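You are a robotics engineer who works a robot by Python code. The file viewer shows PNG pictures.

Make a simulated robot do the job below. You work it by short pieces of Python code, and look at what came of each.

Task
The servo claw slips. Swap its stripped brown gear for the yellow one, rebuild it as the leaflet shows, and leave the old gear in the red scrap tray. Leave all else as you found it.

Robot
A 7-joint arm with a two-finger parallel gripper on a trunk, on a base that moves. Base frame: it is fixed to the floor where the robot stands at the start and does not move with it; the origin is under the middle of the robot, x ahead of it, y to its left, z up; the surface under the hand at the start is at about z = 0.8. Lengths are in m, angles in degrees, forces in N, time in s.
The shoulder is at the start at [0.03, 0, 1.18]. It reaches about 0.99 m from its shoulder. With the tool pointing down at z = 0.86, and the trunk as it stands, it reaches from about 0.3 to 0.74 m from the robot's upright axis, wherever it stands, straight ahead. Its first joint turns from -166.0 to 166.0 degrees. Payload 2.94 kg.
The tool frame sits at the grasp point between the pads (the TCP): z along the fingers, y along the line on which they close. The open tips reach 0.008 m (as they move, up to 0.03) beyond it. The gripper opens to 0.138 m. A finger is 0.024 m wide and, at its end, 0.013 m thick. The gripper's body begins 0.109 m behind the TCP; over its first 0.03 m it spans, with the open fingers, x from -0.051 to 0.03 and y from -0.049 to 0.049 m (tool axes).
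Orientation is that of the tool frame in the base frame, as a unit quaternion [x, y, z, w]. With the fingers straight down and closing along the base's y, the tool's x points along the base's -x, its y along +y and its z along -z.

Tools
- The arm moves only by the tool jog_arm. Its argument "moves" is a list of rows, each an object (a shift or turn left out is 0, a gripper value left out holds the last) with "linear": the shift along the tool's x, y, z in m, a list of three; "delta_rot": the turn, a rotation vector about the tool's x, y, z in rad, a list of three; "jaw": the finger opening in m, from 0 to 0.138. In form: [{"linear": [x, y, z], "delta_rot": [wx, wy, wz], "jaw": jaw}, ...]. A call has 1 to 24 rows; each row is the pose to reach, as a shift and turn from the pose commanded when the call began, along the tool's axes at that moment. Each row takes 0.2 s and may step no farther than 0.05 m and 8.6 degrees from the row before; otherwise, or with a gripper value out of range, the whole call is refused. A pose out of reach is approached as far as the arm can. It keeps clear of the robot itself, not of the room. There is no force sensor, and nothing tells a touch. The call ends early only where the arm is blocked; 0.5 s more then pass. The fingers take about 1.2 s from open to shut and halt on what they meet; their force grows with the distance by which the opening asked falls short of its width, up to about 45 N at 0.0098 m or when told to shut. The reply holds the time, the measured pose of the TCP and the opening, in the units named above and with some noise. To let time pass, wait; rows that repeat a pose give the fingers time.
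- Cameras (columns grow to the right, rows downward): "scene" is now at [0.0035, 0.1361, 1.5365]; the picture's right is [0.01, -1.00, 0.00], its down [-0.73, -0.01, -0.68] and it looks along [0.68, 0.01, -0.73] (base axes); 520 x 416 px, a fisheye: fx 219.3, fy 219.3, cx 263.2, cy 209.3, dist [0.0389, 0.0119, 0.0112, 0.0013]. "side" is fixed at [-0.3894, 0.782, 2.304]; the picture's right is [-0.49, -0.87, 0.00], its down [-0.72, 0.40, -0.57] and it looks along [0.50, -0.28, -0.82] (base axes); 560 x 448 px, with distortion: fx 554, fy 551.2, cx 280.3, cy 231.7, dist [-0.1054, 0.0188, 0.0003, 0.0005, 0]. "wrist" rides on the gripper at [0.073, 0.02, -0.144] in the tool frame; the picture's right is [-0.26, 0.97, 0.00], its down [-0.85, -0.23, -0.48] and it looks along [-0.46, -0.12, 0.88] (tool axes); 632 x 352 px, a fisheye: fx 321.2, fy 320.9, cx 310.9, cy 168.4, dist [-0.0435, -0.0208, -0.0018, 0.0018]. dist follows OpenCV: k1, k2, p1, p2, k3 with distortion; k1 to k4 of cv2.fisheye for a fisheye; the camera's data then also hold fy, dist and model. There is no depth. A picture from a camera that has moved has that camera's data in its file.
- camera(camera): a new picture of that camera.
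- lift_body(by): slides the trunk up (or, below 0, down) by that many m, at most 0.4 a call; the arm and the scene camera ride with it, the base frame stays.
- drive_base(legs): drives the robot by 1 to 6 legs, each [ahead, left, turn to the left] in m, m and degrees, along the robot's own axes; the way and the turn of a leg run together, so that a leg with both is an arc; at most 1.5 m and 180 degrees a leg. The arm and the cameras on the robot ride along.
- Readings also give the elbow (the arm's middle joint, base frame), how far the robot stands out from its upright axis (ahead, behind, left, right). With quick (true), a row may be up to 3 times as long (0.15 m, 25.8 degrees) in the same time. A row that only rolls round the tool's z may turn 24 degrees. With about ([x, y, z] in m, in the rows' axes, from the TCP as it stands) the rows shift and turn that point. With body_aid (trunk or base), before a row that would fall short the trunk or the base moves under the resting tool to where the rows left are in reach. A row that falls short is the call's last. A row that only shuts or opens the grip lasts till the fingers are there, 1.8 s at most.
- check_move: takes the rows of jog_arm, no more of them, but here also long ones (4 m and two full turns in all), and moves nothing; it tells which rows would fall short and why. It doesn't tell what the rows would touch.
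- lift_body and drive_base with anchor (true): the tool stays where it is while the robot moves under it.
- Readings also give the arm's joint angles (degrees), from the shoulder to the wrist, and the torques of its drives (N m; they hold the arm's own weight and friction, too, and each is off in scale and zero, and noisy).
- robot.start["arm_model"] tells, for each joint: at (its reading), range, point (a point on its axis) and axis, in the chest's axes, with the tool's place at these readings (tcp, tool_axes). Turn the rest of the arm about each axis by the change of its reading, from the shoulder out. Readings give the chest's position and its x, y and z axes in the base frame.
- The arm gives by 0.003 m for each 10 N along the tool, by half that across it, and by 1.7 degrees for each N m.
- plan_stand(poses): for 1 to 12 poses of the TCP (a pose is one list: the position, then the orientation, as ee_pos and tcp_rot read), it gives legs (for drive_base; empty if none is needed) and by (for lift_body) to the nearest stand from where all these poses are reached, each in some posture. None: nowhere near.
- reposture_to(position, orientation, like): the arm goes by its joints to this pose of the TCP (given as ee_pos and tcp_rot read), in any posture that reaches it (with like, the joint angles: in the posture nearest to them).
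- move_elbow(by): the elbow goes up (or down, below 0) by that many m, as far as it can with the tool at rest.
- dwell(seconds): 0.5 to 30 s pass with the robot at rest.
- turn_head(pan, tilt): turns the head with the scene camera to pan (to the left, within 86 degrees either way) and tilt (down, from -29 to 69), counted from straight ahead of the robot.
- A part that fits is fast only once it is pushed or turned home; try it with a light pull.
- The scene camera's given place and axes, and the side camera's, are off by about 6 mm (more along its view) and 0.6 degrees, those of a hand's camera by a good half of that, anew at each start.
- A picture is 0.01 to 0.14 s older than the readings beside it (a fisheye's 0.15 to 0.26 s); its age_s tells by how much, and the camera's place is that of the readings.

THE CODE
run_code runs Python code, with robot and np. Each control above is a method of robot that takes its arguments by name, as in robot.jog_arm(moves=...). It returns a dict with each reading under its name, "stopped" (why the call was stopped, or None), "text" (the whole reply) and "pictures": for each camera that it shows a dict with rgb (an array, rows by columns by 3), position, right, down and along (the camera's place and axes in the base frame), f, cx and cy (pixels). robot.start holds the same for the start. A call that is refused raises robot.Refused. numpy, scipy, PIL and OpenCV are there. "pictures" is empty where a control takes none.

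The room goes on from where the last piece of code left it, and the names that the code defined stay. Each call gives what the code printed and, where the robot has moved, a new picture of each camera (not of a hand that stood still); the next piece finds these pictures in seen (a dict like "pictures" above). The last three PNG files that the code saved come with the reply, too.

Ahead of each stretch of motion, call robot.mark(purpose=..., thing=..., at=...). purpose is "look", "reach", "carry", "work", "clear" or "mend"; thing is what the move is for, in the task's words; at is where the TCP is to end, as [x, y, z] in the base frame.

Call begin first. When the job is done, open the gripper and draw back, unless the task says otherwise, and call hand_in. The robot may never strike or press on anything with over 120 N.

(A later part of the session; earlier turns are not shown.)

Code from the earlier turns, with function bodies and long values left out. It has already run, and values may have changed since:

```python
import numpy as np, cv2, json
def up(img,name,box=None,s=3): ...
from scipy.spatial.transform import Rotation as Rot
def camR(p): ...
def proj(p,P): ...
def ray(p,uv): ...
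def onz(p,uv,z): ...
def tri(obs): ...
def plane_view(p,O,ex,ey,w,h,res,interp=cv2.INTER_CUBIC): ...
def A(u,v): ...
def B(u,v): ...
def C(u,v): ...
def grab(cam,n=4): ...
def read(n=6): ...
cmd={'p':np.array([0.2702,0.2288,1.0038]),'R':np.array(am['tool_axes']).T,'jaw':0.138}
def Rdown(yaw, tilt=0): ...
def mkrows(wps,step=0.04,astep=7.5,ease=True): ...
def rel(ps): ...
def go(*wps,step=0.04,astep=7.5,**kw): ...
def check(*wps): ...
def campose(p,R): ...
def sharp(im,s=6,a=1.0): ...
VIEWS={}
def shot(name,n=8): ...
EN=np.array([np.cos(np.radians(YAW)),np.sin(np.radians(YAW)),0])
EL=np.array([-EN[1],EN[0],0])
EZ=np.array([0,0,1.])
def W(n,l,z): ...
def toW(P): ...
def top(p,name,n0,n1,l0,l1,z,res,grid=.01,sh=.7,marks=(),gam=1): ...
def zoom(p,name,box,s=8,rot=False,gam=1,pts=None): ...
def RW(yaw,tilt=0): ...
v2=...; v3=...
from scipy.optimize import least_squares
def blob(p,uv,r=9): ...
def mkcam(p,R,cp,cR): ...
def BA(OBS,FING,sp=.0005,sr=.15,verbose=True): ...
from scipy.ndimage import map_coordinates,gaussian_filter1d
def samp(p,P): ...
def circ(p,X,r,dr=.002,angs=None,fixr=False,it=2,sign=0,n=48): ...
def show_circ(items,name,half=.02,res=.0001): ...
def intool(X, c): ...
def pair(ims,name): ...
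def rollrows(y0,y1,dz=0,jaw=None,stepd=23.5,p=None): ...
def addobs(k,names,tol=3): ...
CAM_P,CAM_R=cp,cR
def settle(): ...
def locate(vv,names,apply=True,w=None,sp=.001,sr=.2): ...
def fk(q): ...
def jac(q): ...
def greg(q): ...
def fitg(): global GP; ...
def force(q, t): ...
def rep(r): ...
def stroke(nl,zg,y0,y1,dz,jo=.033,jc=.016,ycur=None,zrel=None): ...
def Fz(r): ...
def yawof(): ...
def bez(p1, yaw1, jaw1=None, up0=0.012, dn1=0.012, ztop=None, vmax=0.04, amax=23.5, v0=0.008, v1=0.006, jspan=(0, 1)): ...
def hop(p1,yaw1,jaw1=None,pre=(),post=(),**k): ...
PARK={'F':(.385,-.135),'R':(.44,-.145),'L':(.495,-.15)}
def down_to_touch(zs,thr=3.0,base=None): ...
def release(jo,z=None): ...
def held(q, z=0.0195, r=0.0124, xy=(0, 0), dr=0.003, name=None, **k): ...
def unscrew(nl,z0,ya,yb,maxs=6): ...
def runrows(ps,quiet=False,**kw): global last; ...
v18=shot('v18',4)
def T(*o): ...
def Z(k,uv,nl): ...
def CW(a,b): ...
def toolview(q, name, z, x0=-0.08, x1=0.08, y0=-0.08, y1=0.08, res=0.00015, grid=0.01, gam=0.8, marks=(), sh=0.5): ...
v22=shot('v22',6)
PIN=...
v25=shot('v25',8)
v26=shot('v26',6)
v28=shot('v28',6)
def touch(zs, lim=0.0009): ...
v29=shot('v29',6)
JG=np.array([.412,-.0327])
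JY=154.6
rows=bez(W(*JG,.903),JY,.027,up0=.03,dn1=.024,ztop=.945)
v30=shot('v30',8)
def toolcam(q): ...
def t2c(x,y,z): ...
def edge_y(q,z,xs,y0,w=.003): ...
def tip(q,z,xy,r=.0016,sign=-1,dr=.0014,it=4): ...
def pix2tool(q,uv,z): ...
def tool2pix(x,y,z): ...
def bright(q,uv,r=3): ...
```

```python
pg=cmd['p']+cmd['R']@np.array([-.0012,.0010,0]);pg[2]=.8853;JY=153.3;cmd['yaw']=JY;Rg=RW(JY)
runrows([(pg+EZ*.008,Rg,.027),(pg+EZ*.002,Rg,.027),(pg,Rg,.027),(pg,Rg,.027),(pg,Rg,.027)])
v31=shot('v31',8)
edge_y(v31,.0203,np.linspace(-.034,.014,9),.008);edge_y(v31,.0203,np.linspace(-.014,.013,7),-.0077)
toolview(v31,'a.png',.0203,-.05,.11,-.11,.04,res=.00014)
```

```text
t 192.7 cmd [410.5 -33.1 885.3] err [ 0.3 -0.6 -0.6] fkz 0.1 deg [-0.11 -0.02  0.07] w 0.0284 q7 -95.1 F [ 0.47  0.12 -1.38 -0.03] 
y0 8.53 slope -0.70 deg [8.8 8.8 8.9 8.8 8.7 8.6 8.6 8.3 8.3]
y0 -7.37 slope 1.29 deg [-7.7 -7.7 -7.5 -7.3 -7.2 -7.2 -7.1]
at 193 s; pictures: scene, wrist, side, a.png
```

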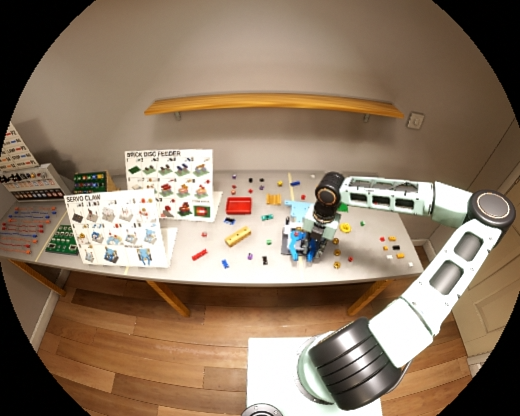

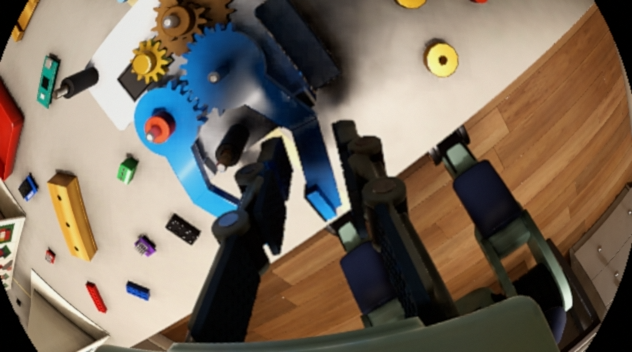

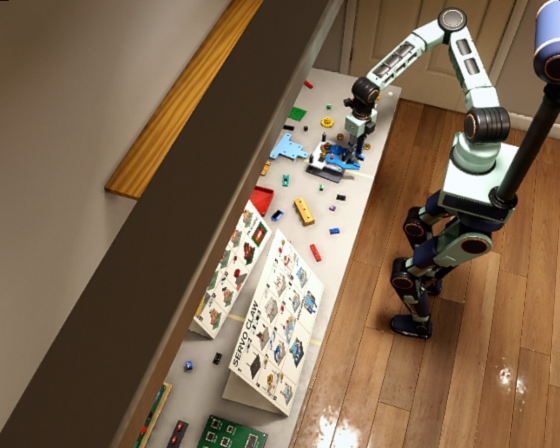

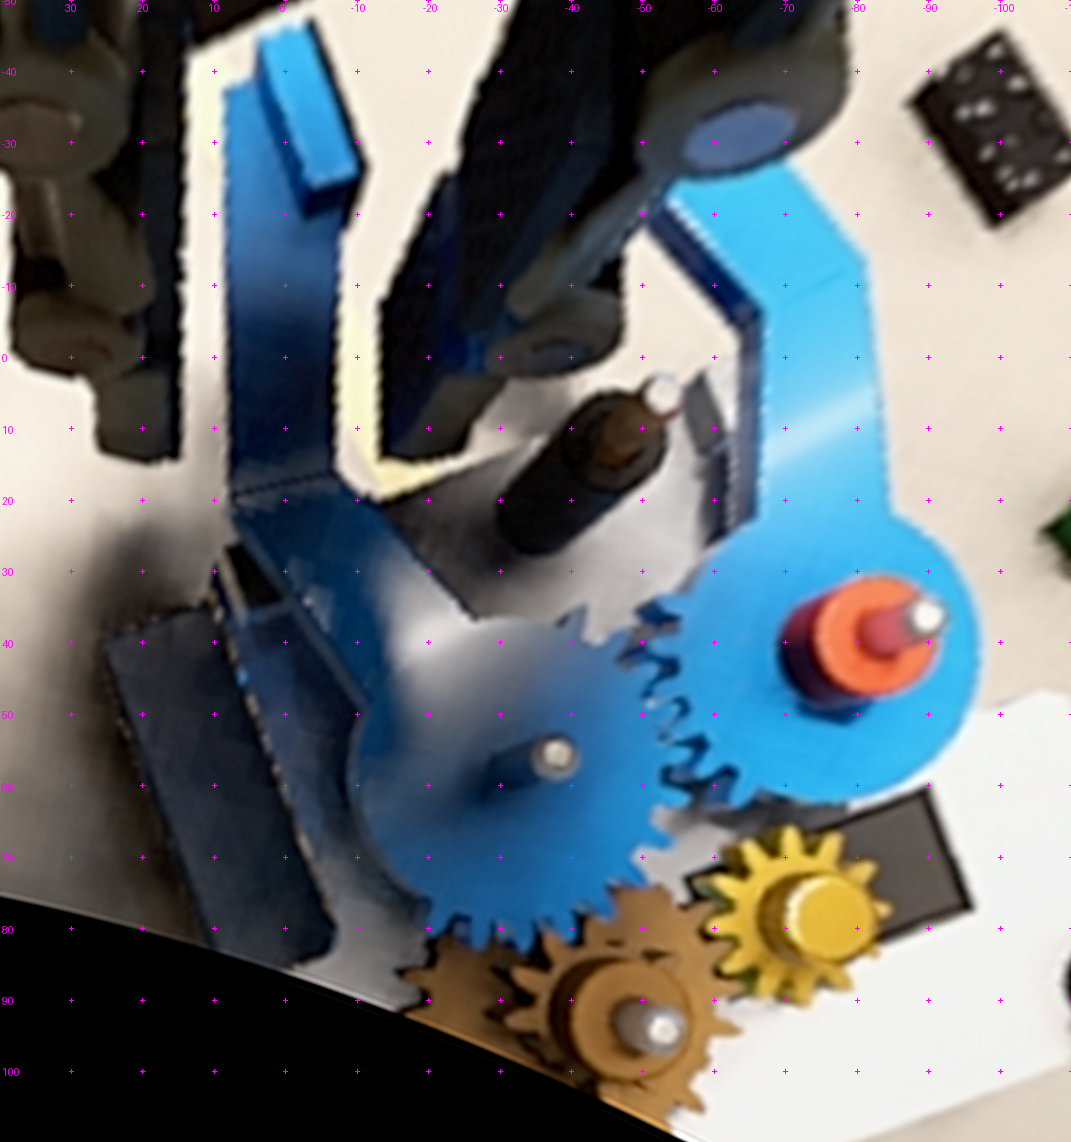

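```python
pg=cmd['p']+cmd['R']@np.array([0,.0005,0]);JC=.006
runrows([(pg,Rg,.022),(pg,Rg,JC)])
v32=shot('v32',8);JAW_GRIP=(pg.copy(),JY)
robot.mark(purpose='carry',thing='right blue jaw',at=list(W(.41,-.27,.829)))
r=runrows([(pg+EZ*z,Rg,JC) for z in(.002,.005)])
if Fz(r)>-5: r=runrows([(pg+EZ*z,Rg,JC) for z in(.011,.019,.027,.033,.033,.033)])
v33=shot('v33',8)
pair([toolview(q,None,.0203,-.05,.11,-.11,.04,res=.00017) for q in(v32,v33)],'a.png')
```

```text
t 193.9 cmd [410.3 -33.5 885.3] err [-0.  -0.5 -0.6] fkz 1.0 deg [-0.11 -0.02  0.07] w 0.0167 q7 -95.4 F [0.12 0.18 0.43 0.01] 
t 194.6 cmd [410.3 -33.5 890.3] err [-0.4 -2.   1.6] fkz 0.6 deg [-0.11 -0.02  0.07] w 0.0167 q7 -95.8 F [ 0.52  0.23 -0.47 -0.07] 
t 195.9 cmd [410.3 -33.5 918.3] err [ 0.3 -1.2 -0.9] fkz -0.5 deg [-0.11 -0.02  0.07] w 0.0167 q7 -97.1 F [ 0.07 -0.02  2.19 -0.05]
at 196 s; pictures: scene, wrist, side, a.png
```

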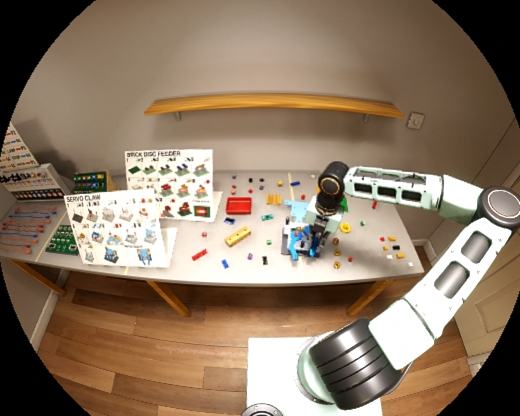

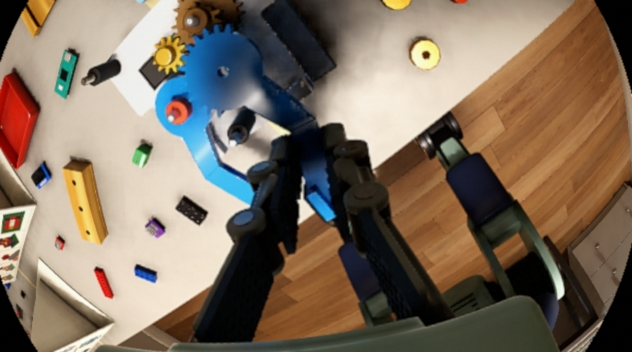

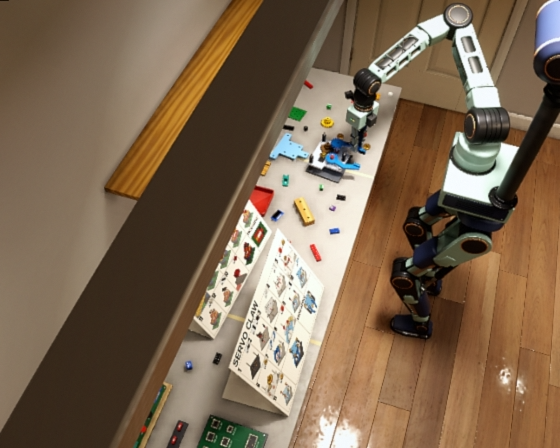

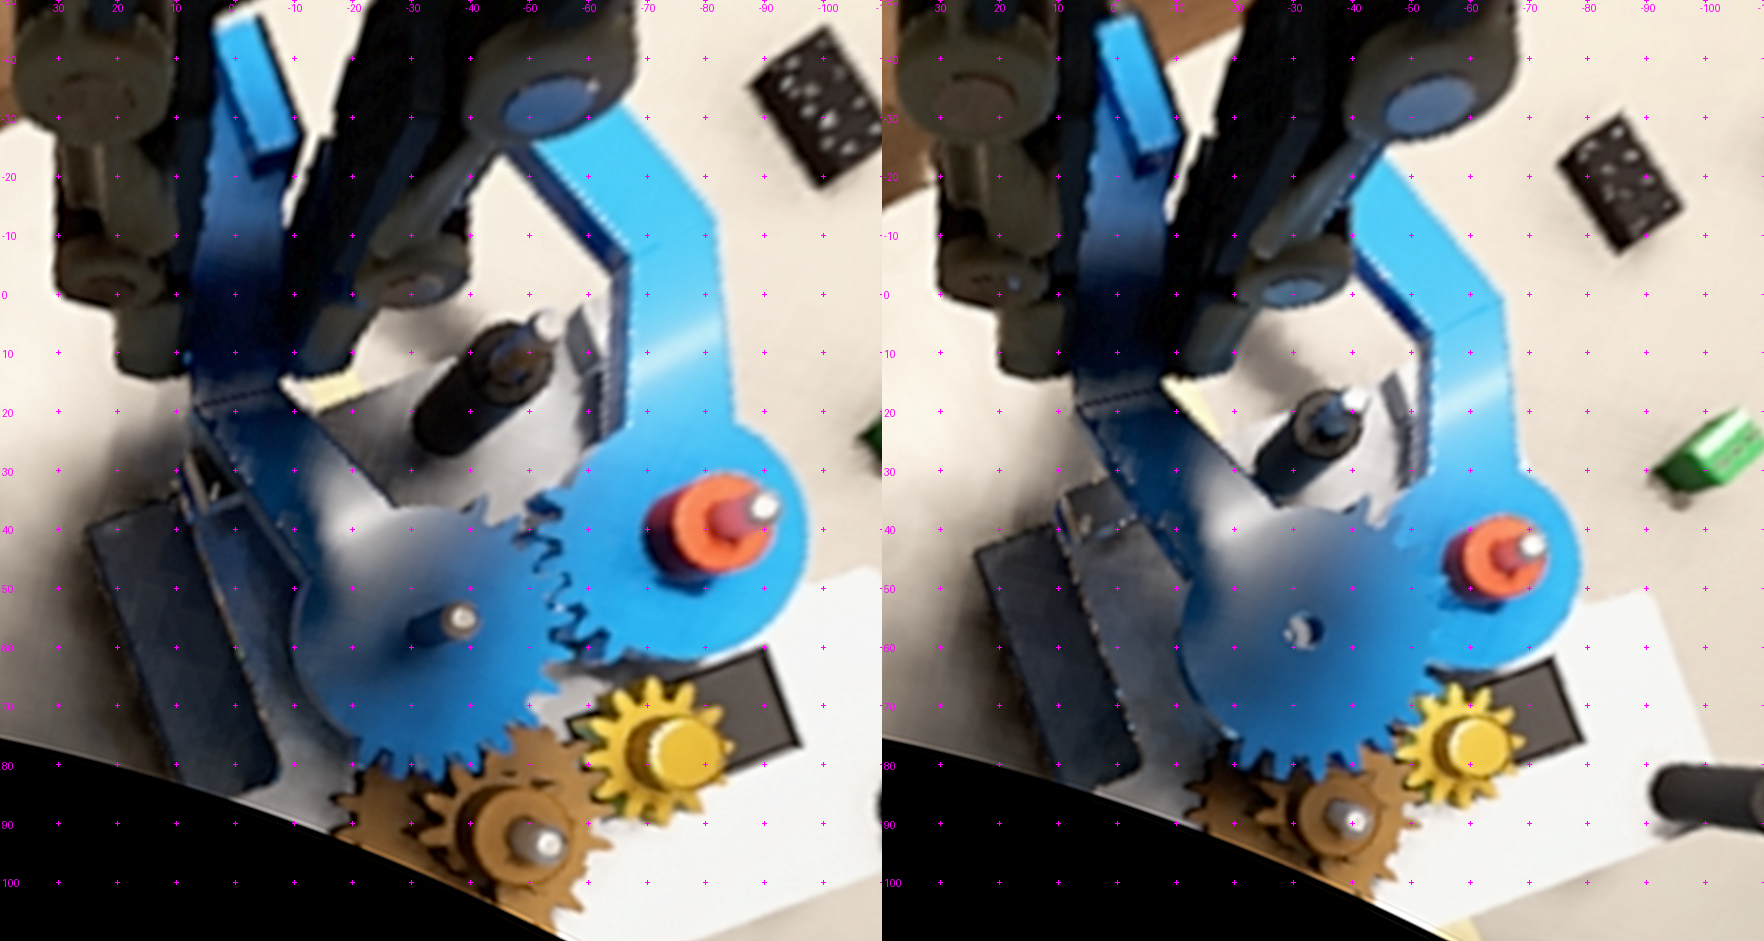

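```python
PARK['J']=(.405,-.275)
robot.mark(purpose='carry',thing='right blue jaw',at=list(W(*PARK['J'],.829)))
rows=bez(W(*PARK['J'],.8305),JY,up0=.005,dn1=.05,ztop=.94,v1=.003)
print(np.round([list(toW(p)*1e3) for p,R,j in rows]).tolist())
hop(W(*PARK['J'],.8305),JY,up0=.005,dn1=.05,ztop=.94,v1=.003)
zt_=touch([.828,.8265]);print(zt_)
```

```text
[[410.0, -40.0, 929.0], [410.0, -67.0, 934.0], [409.0, -104.0, 936.0], [408.0, -142.0, 936.0], [407.0, -180.0, 932.0], [406.0, -218.0, 925.0], [405.0, -253.0, 911.0], [405.0, -275.0, 883.0], [405.0, -275.0, 854.0], [405.0, -275.0, 837.0], [405.0, -275.0, 830.0]]
t 198.6 cmd [ 405.  -275.   830.5] err [-0.  -0.4  0.1] fkz 0.2 deg [-0.11 -0.02  0.07] w 0.0167 q7 -133.7 F [ 0.91  0.11 -0.82 -0.05] 
t 199.0 cmd [ 405. -275.  828.] err [-1.2  0.1  1.1] fkz 0.6 deg [-0.11 -0.02  0.07] w 0.0167 q7 -133.7 F [-0.19  0.16  2.42 -0.08] 
0.829
at 199 s; pictures: scene, wrist, side
```

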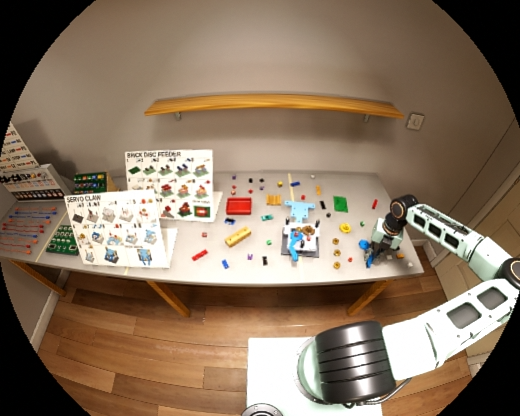

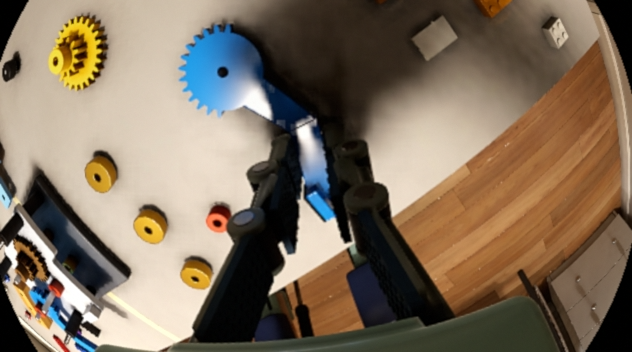

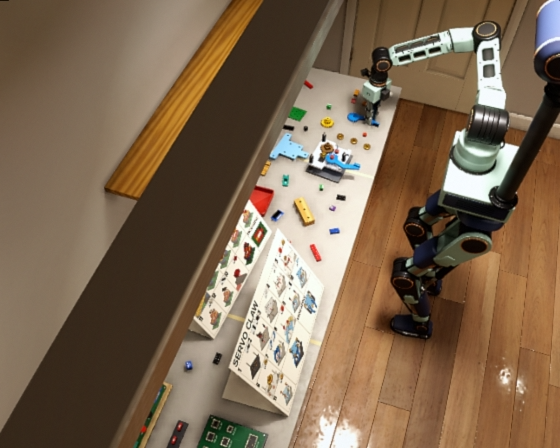

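```python
v34=shot('v34',4)
robot.mark(purpose='clear',thing='right blue jaw',at=list(W(*PARK['J'],.87)))
release(.028,.8292);JAW_PARK=(cmd['p'].copy(),JY)
v35=shot('v35',6)
GY=-70
robot.mark(purpose='reach',thing='stripped brown gear',at=list(W(*PIN['BR'],.894)))
rows=bez(W(*PIN['BR'],.918),GY,.03,up0=.03,dn1=.008,ztop=.95)
print(np.round([list(toW(p)*1e3) for p,R,j in rows[::2]]).tolist())
hop(W(*PIN['BR'],.918),GY,.03,up0=.03,dn1=.008,ztop=.95)
rep(settle());v36=shot('v36',8)
zoom(v36,'a.png',(200,30,430,230),6,gam=.7)
pair([top(v36,None,.45,.56,-.075,.04,z,.00015,.01,gam=.7) for z in(.853,.865)],'b.png')
```

```text
t 199.7 cmd [ 405.  -275.   829.2] err [-0.8 -1.1  1.5] fkz 1.0 deg [-0.11 -0.02  0.07] w 0.0276 q7 -133.7 F [ 0.51  0.35  1.09 -0.04] 
[[405.0, -275.0, 844.0], [406.0, -273.0, 875.0], [410.0, -264.0, 894.0], [417.0, -249.0, 910.0], [426.0, -229.0, 922.0], [436.0, -206.0, 931.0], [448.0, -180.0, 938.0], [460.0, -153.0, 942.0], [472.0, -126.0, 944.0], [483.0, -101.0, 944.0], [494.0, -78.0, 943.0], [502.0, -58.0, 939.0], [509.0, -44.0, 935.0], [513.0, -36.0, 930.0], [513.0, -34.0, 918.0]]
t 203.2 cmd [ 459.7 -153.2  942.3] err [-0.6 -1.8  2.1] fkz 3.0 deg [-0.16  0.01 -0.46] w 0.0276 q7 -10.4 F [-0.15  0.07  2.06 -0.07] 
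t 206.4 cmd [513.2 -34.1 918. ] err [ 0.  -2.9 -0.6] fkz -0.3 deg [-0.11  0.03  0.07] w 0.0292 q7 105.2 F [-0.05  0.52  0.53  0.04] 
t 206.9 cmd [513.2 -34.1 918. ] err [-0.1 -2.8 -0.7] fkz -0.3 deg [-0.11  0.03  0.07] w 0.0292 q7 105.2 F [ 0.24  0.68 -1.09 -0.06]
at 207 s; pictures: scene, wrist, side, a.png, b.png
```

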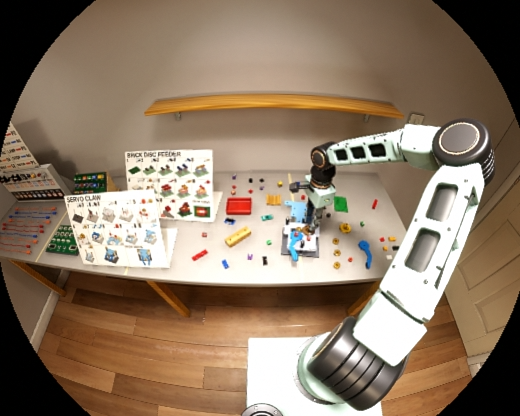

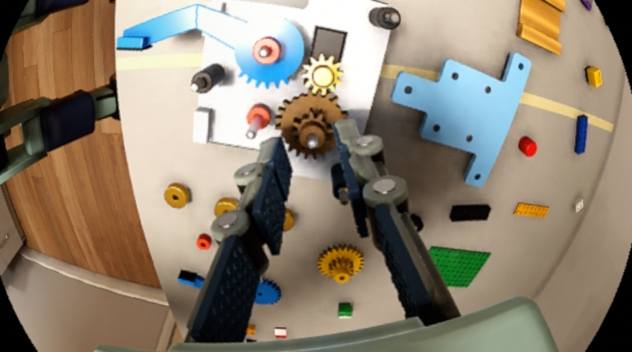

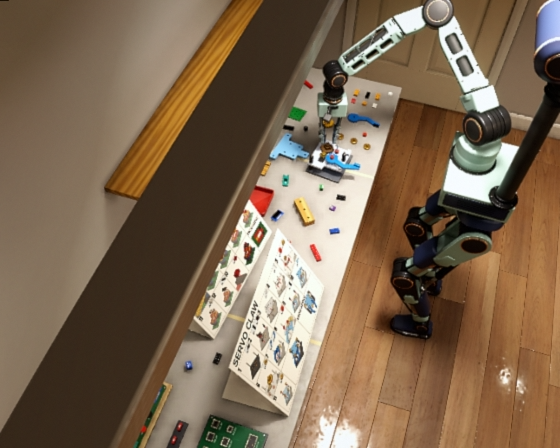

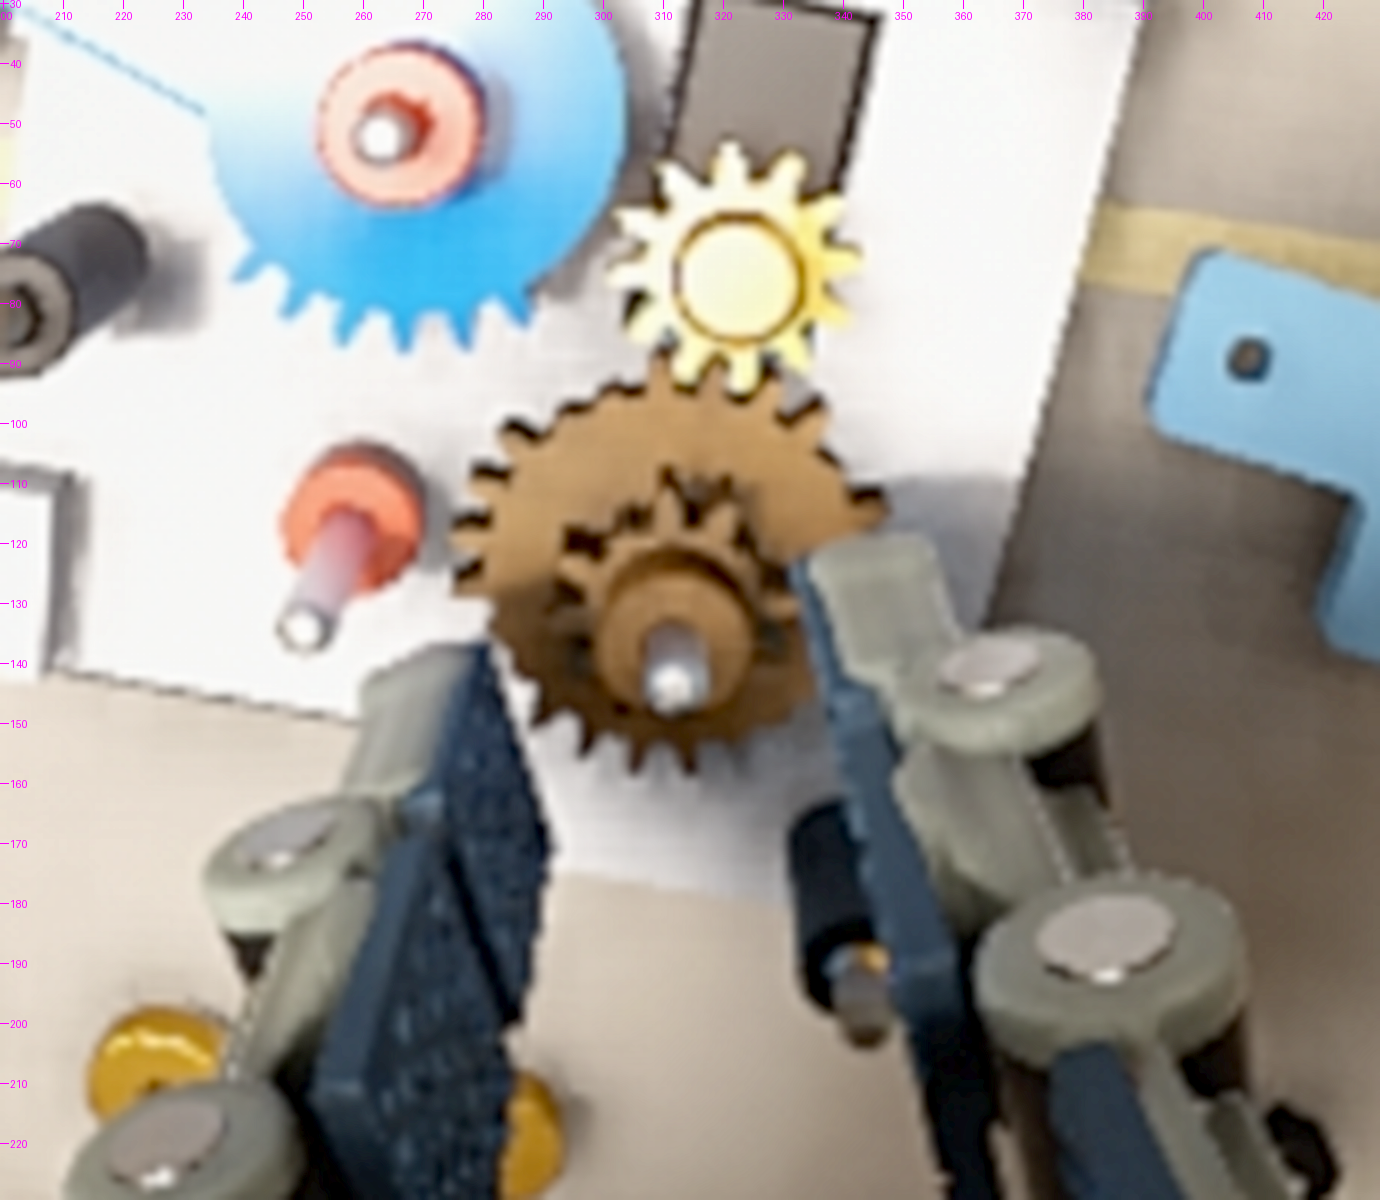

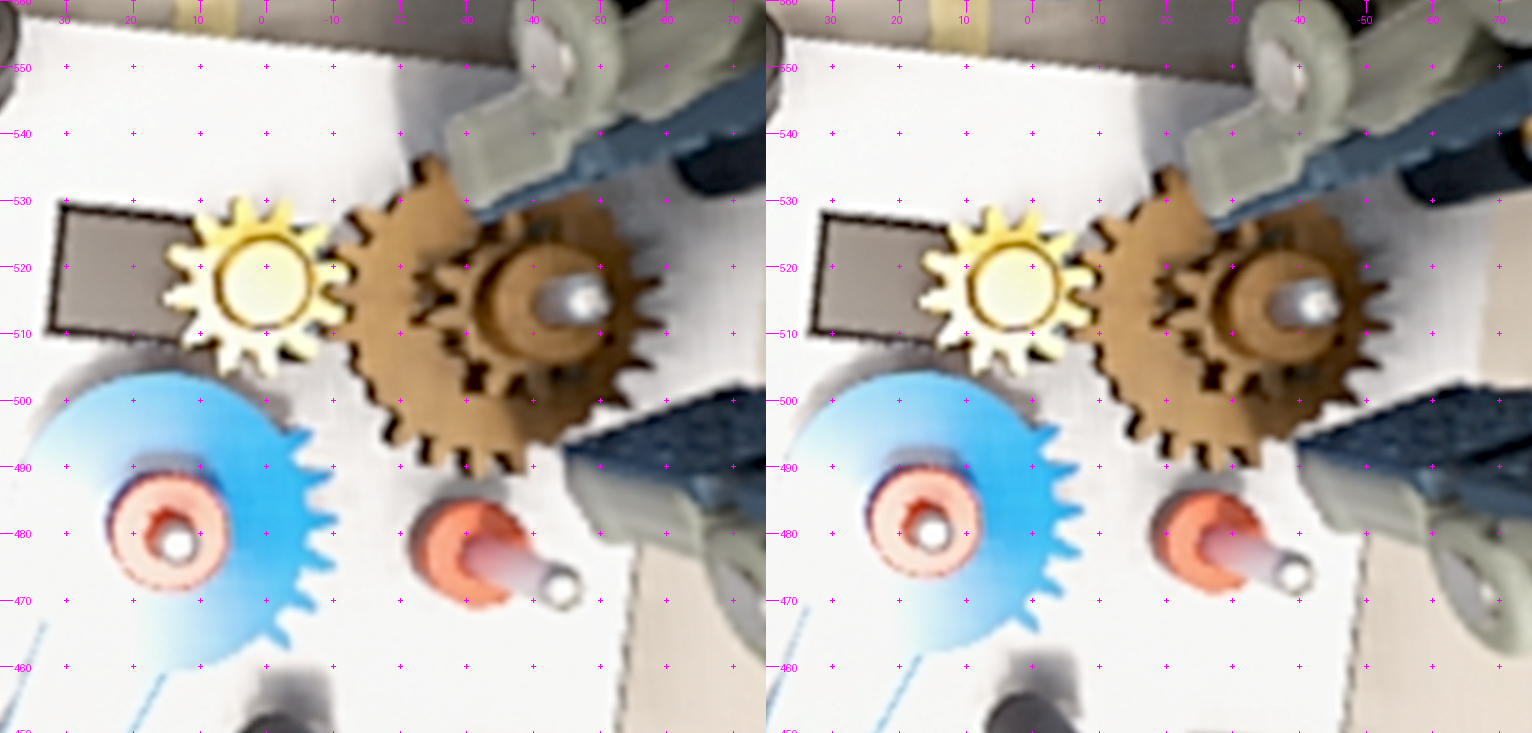

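```python
# landmark set on the opened claw, in my commanded frame
LM={'pFR':W(*PIN['FR'],.8845),'pFL':W(*PIN['FL'],.8845),'pBR':W(*PIN['BR'],.8845),'pF':W(*PIN['F'],.889),'cL':W(*PIN['FL'],.876),'hub':W(*PIN['BR'],.875),'sv':W(.5165,.0015,.862)}
LR={'cL':.008,'hub':.008,'sv':.0068}
def detect(q,n,X=None):
    X=LM[n] if X is None else X
    if n[0]=='p':
        uv=bright(q,proj(q,X)[0],4);uv=bright(q,uv,3);return uv
    Xc,r,e=circ(q,X,LR[n],.002,it=4,fixr=True);return proj(q,Xc)[0]
O2={};items=[]
use={'v25':['pFR','pFL','pF','cL'],'v26':['pFR','pFL','pF','cL'],'v28':['pFL','pF','cL'],'v30':['pFR','pFL','pBR','pF','cL','hub','sv'],'v31':['pFR','pFL','pBR','pF','cL','hub','sv'],'v33':['pFL','pBR','pF','cL','sv'],'v36':['pFR','pFL','pBR','pF','cL','hub','sv']}
for k,ns in use.items():
    for n in ns:
        uv=detect(VIEWS[k],n);O2.setdefault(n,{})[k]=tuple(uv);items.append((VIEWS[k],onz(VIEWS[k],uv,LM[n][2])[0],LR.get(n,.0027)))
show_circ(items,'a.png')
for n,o in O2.items():
    X,e=tri([(VIEWS[k],uv) for k,uv in o.items()]);print(n,(toW(X)*1e3).round(1),e)
```

```text
pFR [476.4 -30.5 885. ] [1.6, 0.5, 0.3, 1.5, 0.4]
pFL [481.9  17.2 885.5] [0.9, 0.8, 1.0, 0.9, 1.0, 1.0, 1.0]
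pF [444.2  -2.6 890.6] [1.2, 0.8, 0.9, 1.3, 0.9, 1.2, 1.0]
cL [482.1  17.  876.2] [1.0, 0.3, 1.2, 1.0, 1.4, 1.0, 0.7]
pBR [512.5 -33.8 882.7] [0.2, 0.8, 0.8, 1.0]
hub [512.9 -34.  873.4] [0.7, 0.4, 0.7]
sv [516.3   2.8 860.7] [0.4, 0.5, 0.6, 0.6]
at 207 s; pictures: none, as the robot has not moved
```

```python
def localBA(O2,sp=.0008,sr=.2):
    names=list(O2);vs=sorted({k for o in O2.values() for k in o})
    x0=np.concatenate([np.zeros(6*len(vs)),np.ravel([LM[n] for n in names])])
    def un(x): return {k:mkcam(VIEWS[k]['tp']+x[6*i:6*i+3],Rot.from_rotvec(x[6*i+3:6*i+6]).as_matrix()@VIEWS[k]['tR'],CAM_P,CAM_R) for i,k in enumerate(vs)},x[6*len(vs):].reshape(-1,3)
    def f(x):
        cs,X=un(x);r=[]
        for i,k in enumerate(vs):
            idx=[j for j,n in enumerate(names) if k in O2[n]]
            r+=[((proj(cs[k],X[idx])-np.array([O2[names[j]][k] for j in idx]))/.3).ravel(),x[6*i:6*i+3]/sp,x[6*i+3:6*i+6]/np.radians([.1,.1,sr])]
        return np.concatenate(r)
    s=least_squares(f,x0,loss='soft_l1',f_scale=1.5,x_scale=.001);cs,X=un(s.x)
    for i,k in enumerate(vs):
        d=s.x[6*i:6*i+3];print(k,(np.array([d@EN,d@EL,d[2]])*1e3).round(2),np.degrees(s.x[6*i+3:6*i+6]).round(2));VIEWS[k].update(cs[k]);VIEWS[k]['off']=s.x[6*i:6*i+6]
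    for j,n in enumerate(names):
        print(n,(toW(X[j])*1e3).round(1),[float(np.linalg.norm(proj(cs[k],X[j])[0]-uv).round(1)) for k,uv in O2[n].items()]);LM[n]=X[j]
localBA(O2)
show_circ([(VIEWS[k],LM[n],LR.get(n,.0027)) for k in('v26','v31','v36') for n in use[k]],'c.png')
def phase(q,X,N,r0,r1,chan,mask=None,name=None):
    # angle (deg, W frame, mod 360/N) of the teeth of a gear centred at X
    a=np.arange(0,360,1.0);rr=np.linspace(r0,r1,5)
    if mask is not None: a=a[((a-mask[0])%360)<=(mask[1]-mask[0])]
    D=np.cos(np.radians(a))[:,None]*EN+np.sin(np.radians(a))[:,None]*EL
    I=samp(q,X+D[:,None]*rr[None,:,None]).mean(1);s=chan(I);s=s-s.mean()
    c=(s*np.exp(1j*N*np.radians(a))).mean();return round(np.degrees(np.angle(c))/N%(360/N),2),round(abs(c)/s.std()*1.414,2)
def at(n,z): X=LM[n].copy();X[2]=z;return X
blue=lambda I:I[:,2]-I[:,0];warm=lambda I:I[:,0]-I[:,2]
for k in('v30','v31','v36'):
    q=VIEWS[k];print(k,'servo',phase(q,at('sv',.8535),12,.0115,.0135,warm),'wheel',phase(q,at('pBR',.8535),24,.023,.025,warm,(60,200)),'Ljaw',phase(q,at('pFL',.865),24,.023,.025,blue,(-140,-60)))
```

```text
v25 [-1.26 -0.31  0.58] [ 0.    0.01 -0.14]
v26 [-0.44  0.36  1.02] [-0.03 -0.   -0.17]
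v28 [-0.47 -0.47 -0.6 ] [-0.03 -0.    0.09]
v30 [0.69 0.73 0.22] [ 0.02  0.   -0.32]
v31 [1.04 0.78 0.17] [-0.03 -0.01  0.17]
v33 [ 1.12 -0.5  -0.64] [ 0.02 -0.    0.19]
v36 [-0.41 -0.57 -0.65] [0.02 0.   0.21]
pFR [476.5 -30.3 885.1] [0.6, 0.9, 0.8, 0.8, 1.8]
pFL [482.   17.1 885.6] [0.1, 0.6, 0.3, 0.1, 0.3, 0.0, 0.4]
pF [444.4  -2.6 890.5] [0.2, 0.7, 0.2, 0.6, 0.8, 0.4, 0.4]
cL [482.2  16.9 876.3] [0.2, 0.7, 0.5, 0.2, 0.4, 0.2, 0.1]
pBR [512.8 -33.8 884.1] [0.3, 0.4, 0.0, 0.2]
hub [513.  -33.7 875.2] [0.4, 0.2, 0.1]
sv [516.5   2.4 862.4] [0.1, 0.3, 0.2, 0.4]
v30 servo (np.float64(8.52), np.float64(0.85)) wheel (np.float64(7.02), np.float64(0.06)) Ljaw (np.float64(3.17), np.float64(0.39))
v31 servo (np.float64(8.74), np.float64(0.82)) wheel (np.float64(5.78), np.float64(0.05)) Ljaw (np.float64(3.05), np.float64(0.41))
v36 servo (np.float64(7.69), np.float64(0.45)) wheel (np.float64(9.61), np.float64(0.39)) Ljaw (np.float64(2.55), np.float64(0.96))
at 207 s; pictures: c.png
```

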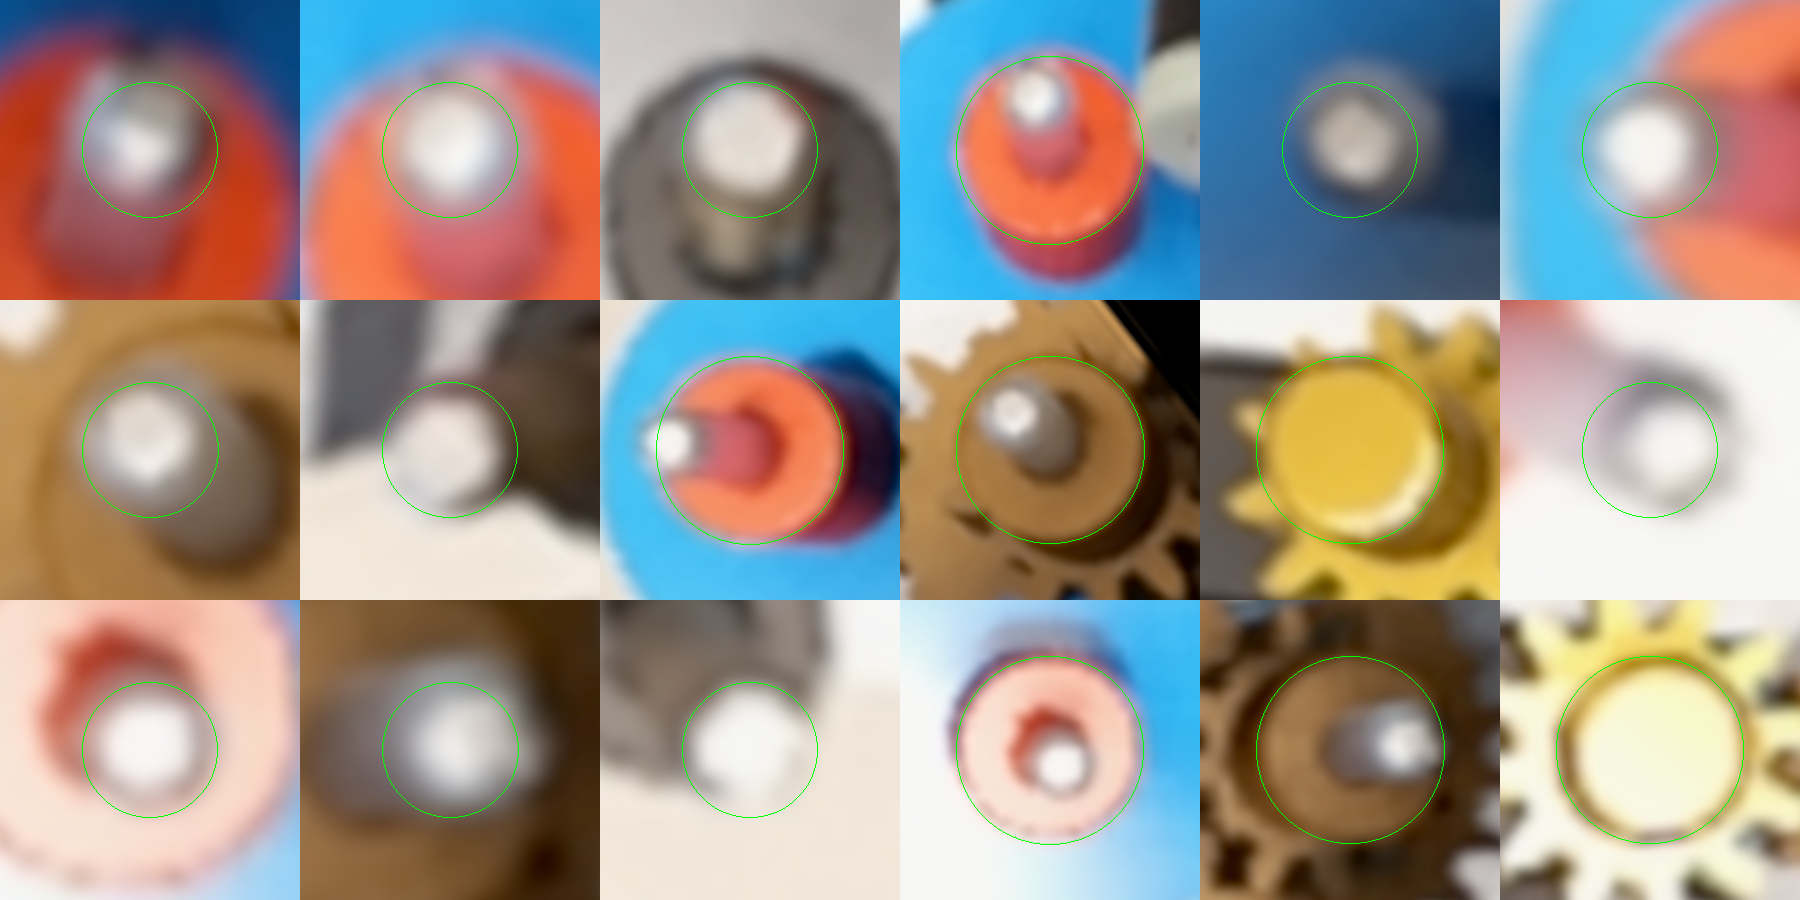

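```python
pg=W(.5133,-.0333,.895);Rg=RW(GY)
runrows([(pg+EZ*.011,Rg,.03),(pg+EZ*.003,Rg,.03),(pg,Rg,.03),(pg,Rg,.03),(pg,Rg,.03)])
v37=shot('v37',8)
def loc(k,ns,verbose=True,sp=.002):
    q=VIEWS[k];o={n:detect(q,n) for n in ns}
    for it in range(2):
        X=np.array([LM[n] for n in o]);U=np.array(list(o.values()))
        def cam(x): return mkcam(q['tp']+x[:3],Rot.from_rotvec(x[3:]).as_matrix()@q['tR'],CAM_P,CAM_R)
        s=least_squares(lambda x:np.concatenate([((proj(cam(x),X)-U)/.3).ravel(),x[:2]/sp,[x[2]/.0008],x[3:]/np.radians([.1,.1,.3])]),np.zeros(6),loss='soft_l1',x_scale=.001)
        q.update(cam(s.x));q['off']=s.x
        if it==0:o={n:detect(q,n) for n in ns}
    print(k,'hand off (n,l,z)',(np.array([s.x[:3]@EN,s.x[:3]@EL,s.x[2]])*1e3).round(2),'deg',np.degrees(s.x[3:]).round(2),'res',dict(zip(o,np.linalg.norm(proj(q,X)-U,axis=1).round(1).tolist())))
    return s.x
loc('v37',['pFL','cL','sv','pBR','hub'])
d=held(v37,.895-.8752,.008,dr=.002,name='a.png',fixr=True)
```

```text
t 207.9 cmd [513.3 -33.3 895. ] err [-0.2 -1.7  1.2] fkz 0.3 deg [-0.11  0.03  0.07] w 0.0292 q7 106.5 F [ 0.22  0.46 -0.77 -0.03] 
v37 hand off (n,l,z) [-1.44 -0.04  0.46] deg [0.03 0.   0.13] res {'pFL': 0.4, 'cL': 0.3, 'sv': 0.8, 'pBR': 0.2, 'hub': 0.7}
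tool x,y mm -1.01 0.81 r 8.0 fit 0.09
at 208 s; pictures: scene, wrist, side, a.png
```

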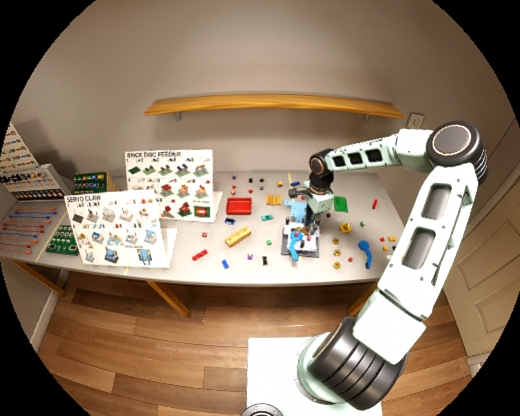

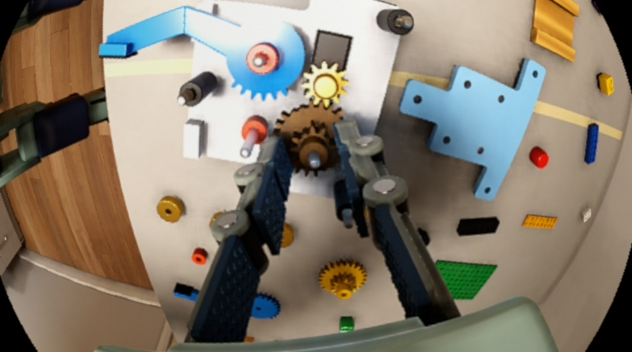

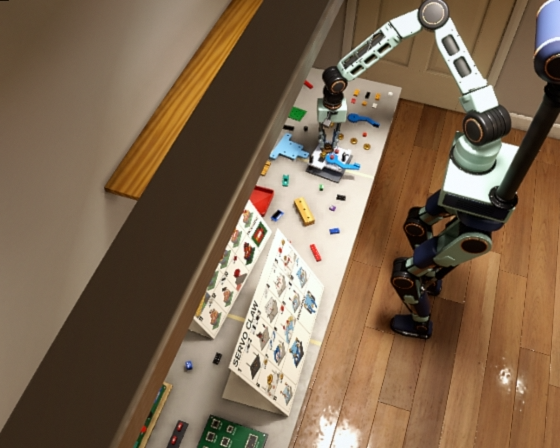

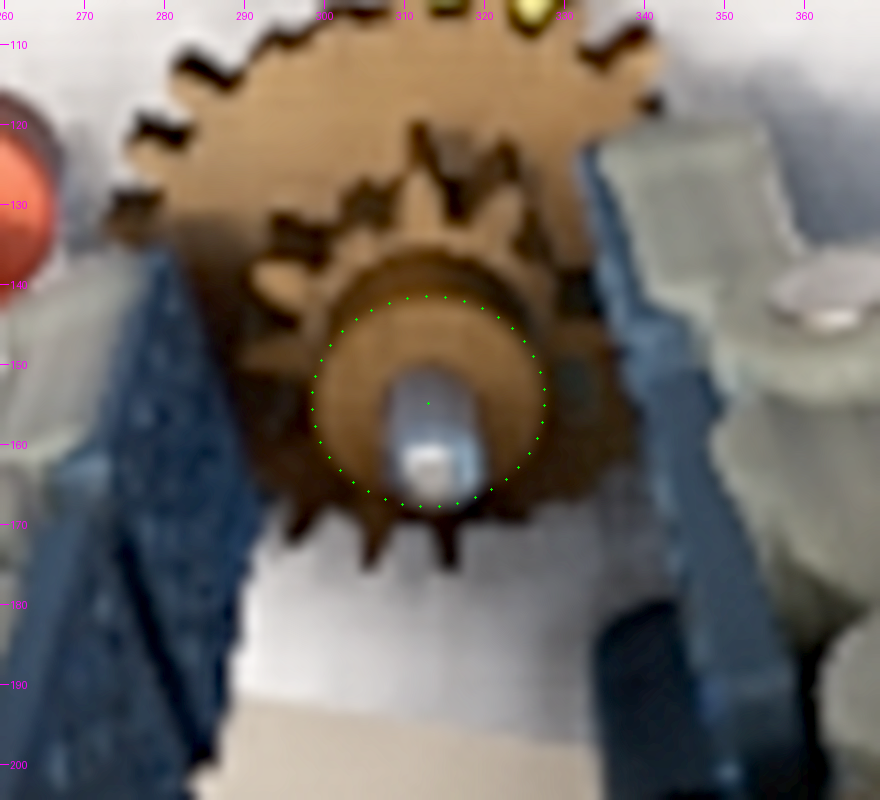

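```python
pg=cmd['p']+cmd['R']@np.array([-.0008,.0008,0]);GC=.008
runrows([(pg,Rg,.024),(pg,Rg,GC)])
v38=shot('v38',8);GEAR_GRIP=pg.copy()
robot.mark(purpose='carry',thing='stripped brown gear',at=list(W(.69,.25,.85)))
r=runrows([(pg+EZ*z,Rg,GC) for z in(.002,.005)])
if Fz(r)>-5: r=runrows([(pg+EZ*z,Rg,GC) for z in(.012,.022,.033,.043,.043,.043)])
v39=shot('v39',8)
pair([zoom(q,None,(230,40,400,210),5,gam=.7) for q in(v38,v39)],'a.png')
pair([top(q,None,.60,.78,.16,.40,.82,.0004,.02,gam=.8) for q in(v22,v25,v18)],'b.png')
```

```text
t 209.0 cmd [514.3 -33.8 895. ] err [-1.1 -0.7 -0.2] fkz 0.3 deg [-0.03 -0.11  0.07] w 0.0158 q7 106.4 F [0.18 0.43 2.08 0.02] 
t 210.1 cmd [514.3 -33.8 900. ] err [ 0.1 -1.8 -0.1] fkz -0.8 deg [-0.08  0.14  0.07] w 0.0158 q7 106.0 F [-1.48  0.88 -0.63  0.  ] 
t 211.5 cmd [514.3 -33.8 938. ] err [-0.4 -0.9 -0. ] fkz -0.3 deg [-0.11  0.03  0.07] w 0.0158 q7 103.8 F [ 0.39  0.17  0.31 -0.04]
at 212 s; pictures: scene, wrist, side, a.png, b.png
```

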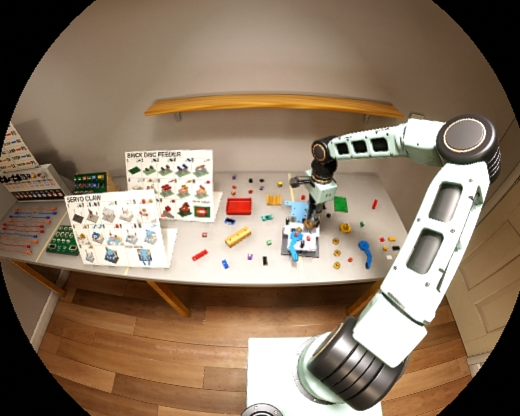

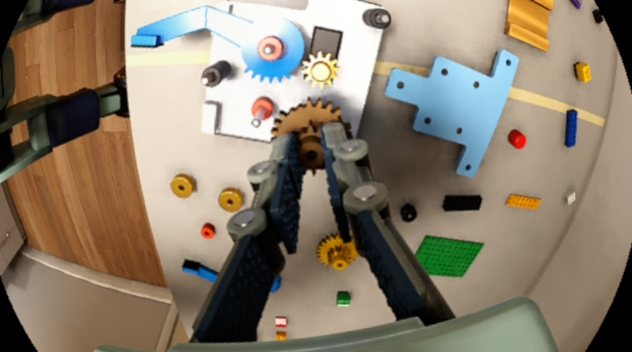

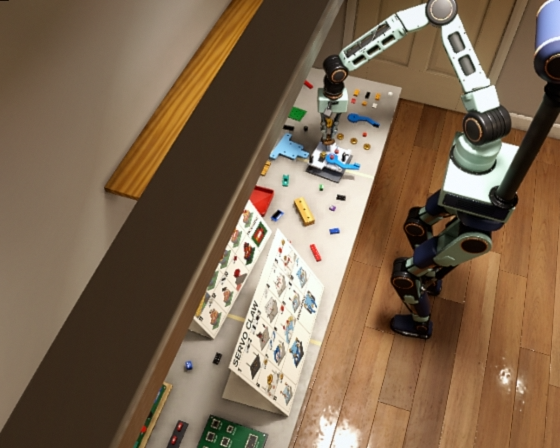

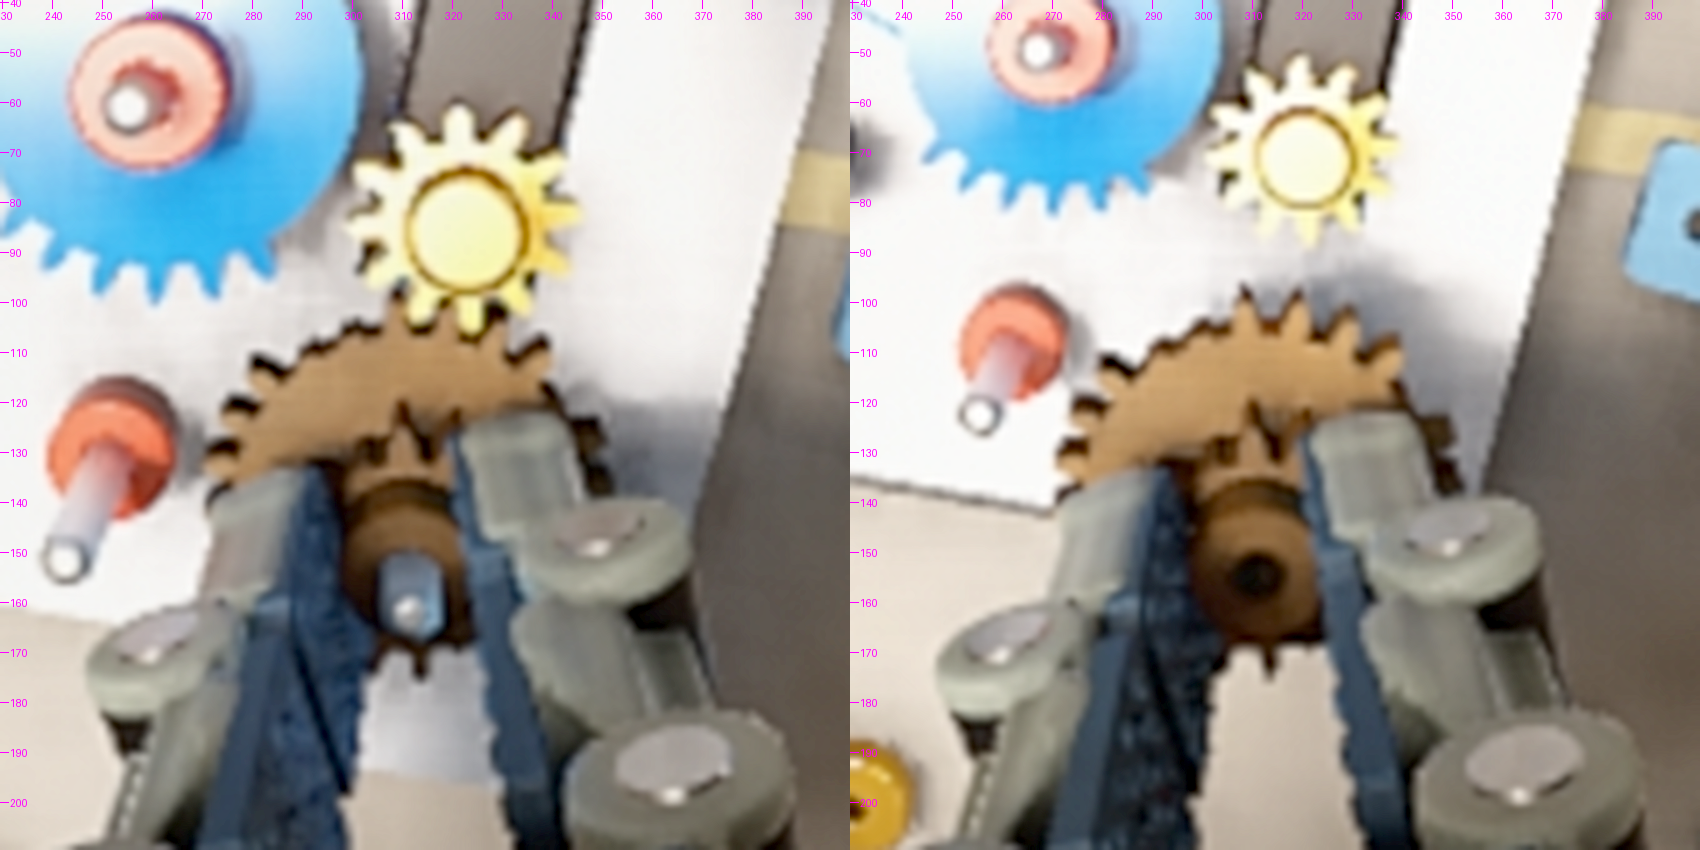

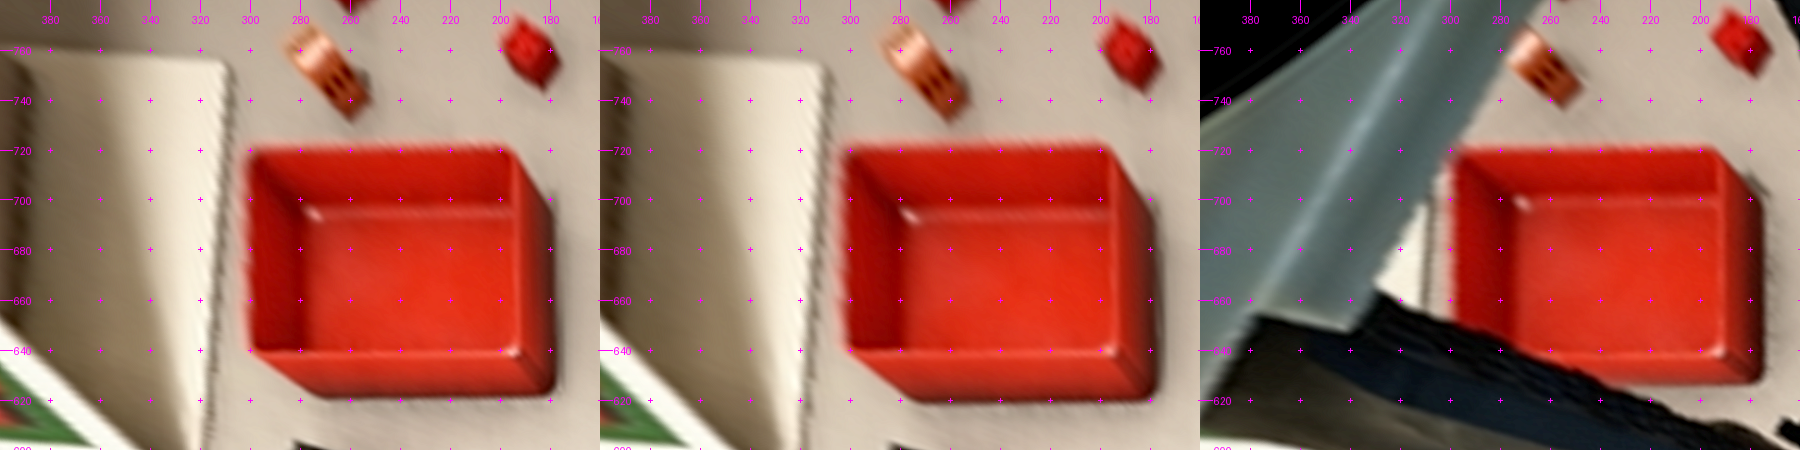

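```python
TR=(.677,.240)
rows=bez(W(*TR,.855),-25,up0=.012,dn1=.04,ztop=.975,v1=.004)
print(np.round([list(toW(p)*1e3) for p,R,j in rows]).tolist())
t=robot.check_move(moves=rel(rows))['text'];print(t)
if 'every row is in reach' in t:
    robot.mark(purpose='carry',thing='stripped brown gear',at=list(W(*TR,.852)))
    hop(W(*TR,.855),-25,up0=.012,dn1=.04,ztop=.975,v1=.004)
    zt_=touch([.852,.850,.848]);print(zt_)
```

```text
[[515.0, -33.0, 952.0], [527.0, -13.0, 962.0], [545.0, 19.0, 968.0], [565.0, 52.0, 969.0], [585.0, 85.0, 969.0], [604.0, 117.0, 966.0], [624.0, 150.0, 961.0], [643.0, 182.0, 952.0], [661.0, 213.0, 938.0], [675.0, 236.0, 912.0], [677.0, 240.0, 883.0], [677.0, 240.0, 863.0], [677.0, 240.0, 855.0]]
every row is in reach
t 214.6 cmd [677. 240. 855.] err [-0.3 -2.6  0.8] fkz 1.1 deg [-0.08 -0.24 -0.25] w 0.0158 q7 62.6 F [-0.43  0.6  -3.47 -0.02] 
t 215.2 cmd [677. 240. 852.] err [ 0.5 -2.8  1.5] fkz 1.1 deg [-0.1  -0.13 -0.25] w 0.0158 q7 62.3 F [-0.52  0.8  -3.77  0.01] 
t 216.1 cmd [677. 240. 850.] err [-0.3 -3.7  2. ] fkz 0.8 deg [ 0.02 -0.11 -0.25] w 0.0158 q7 62.6 F [-0.08  0.8  -0.22 -0.06] 
0.8512
at 216 s; pictures: scene, wrist, side
```

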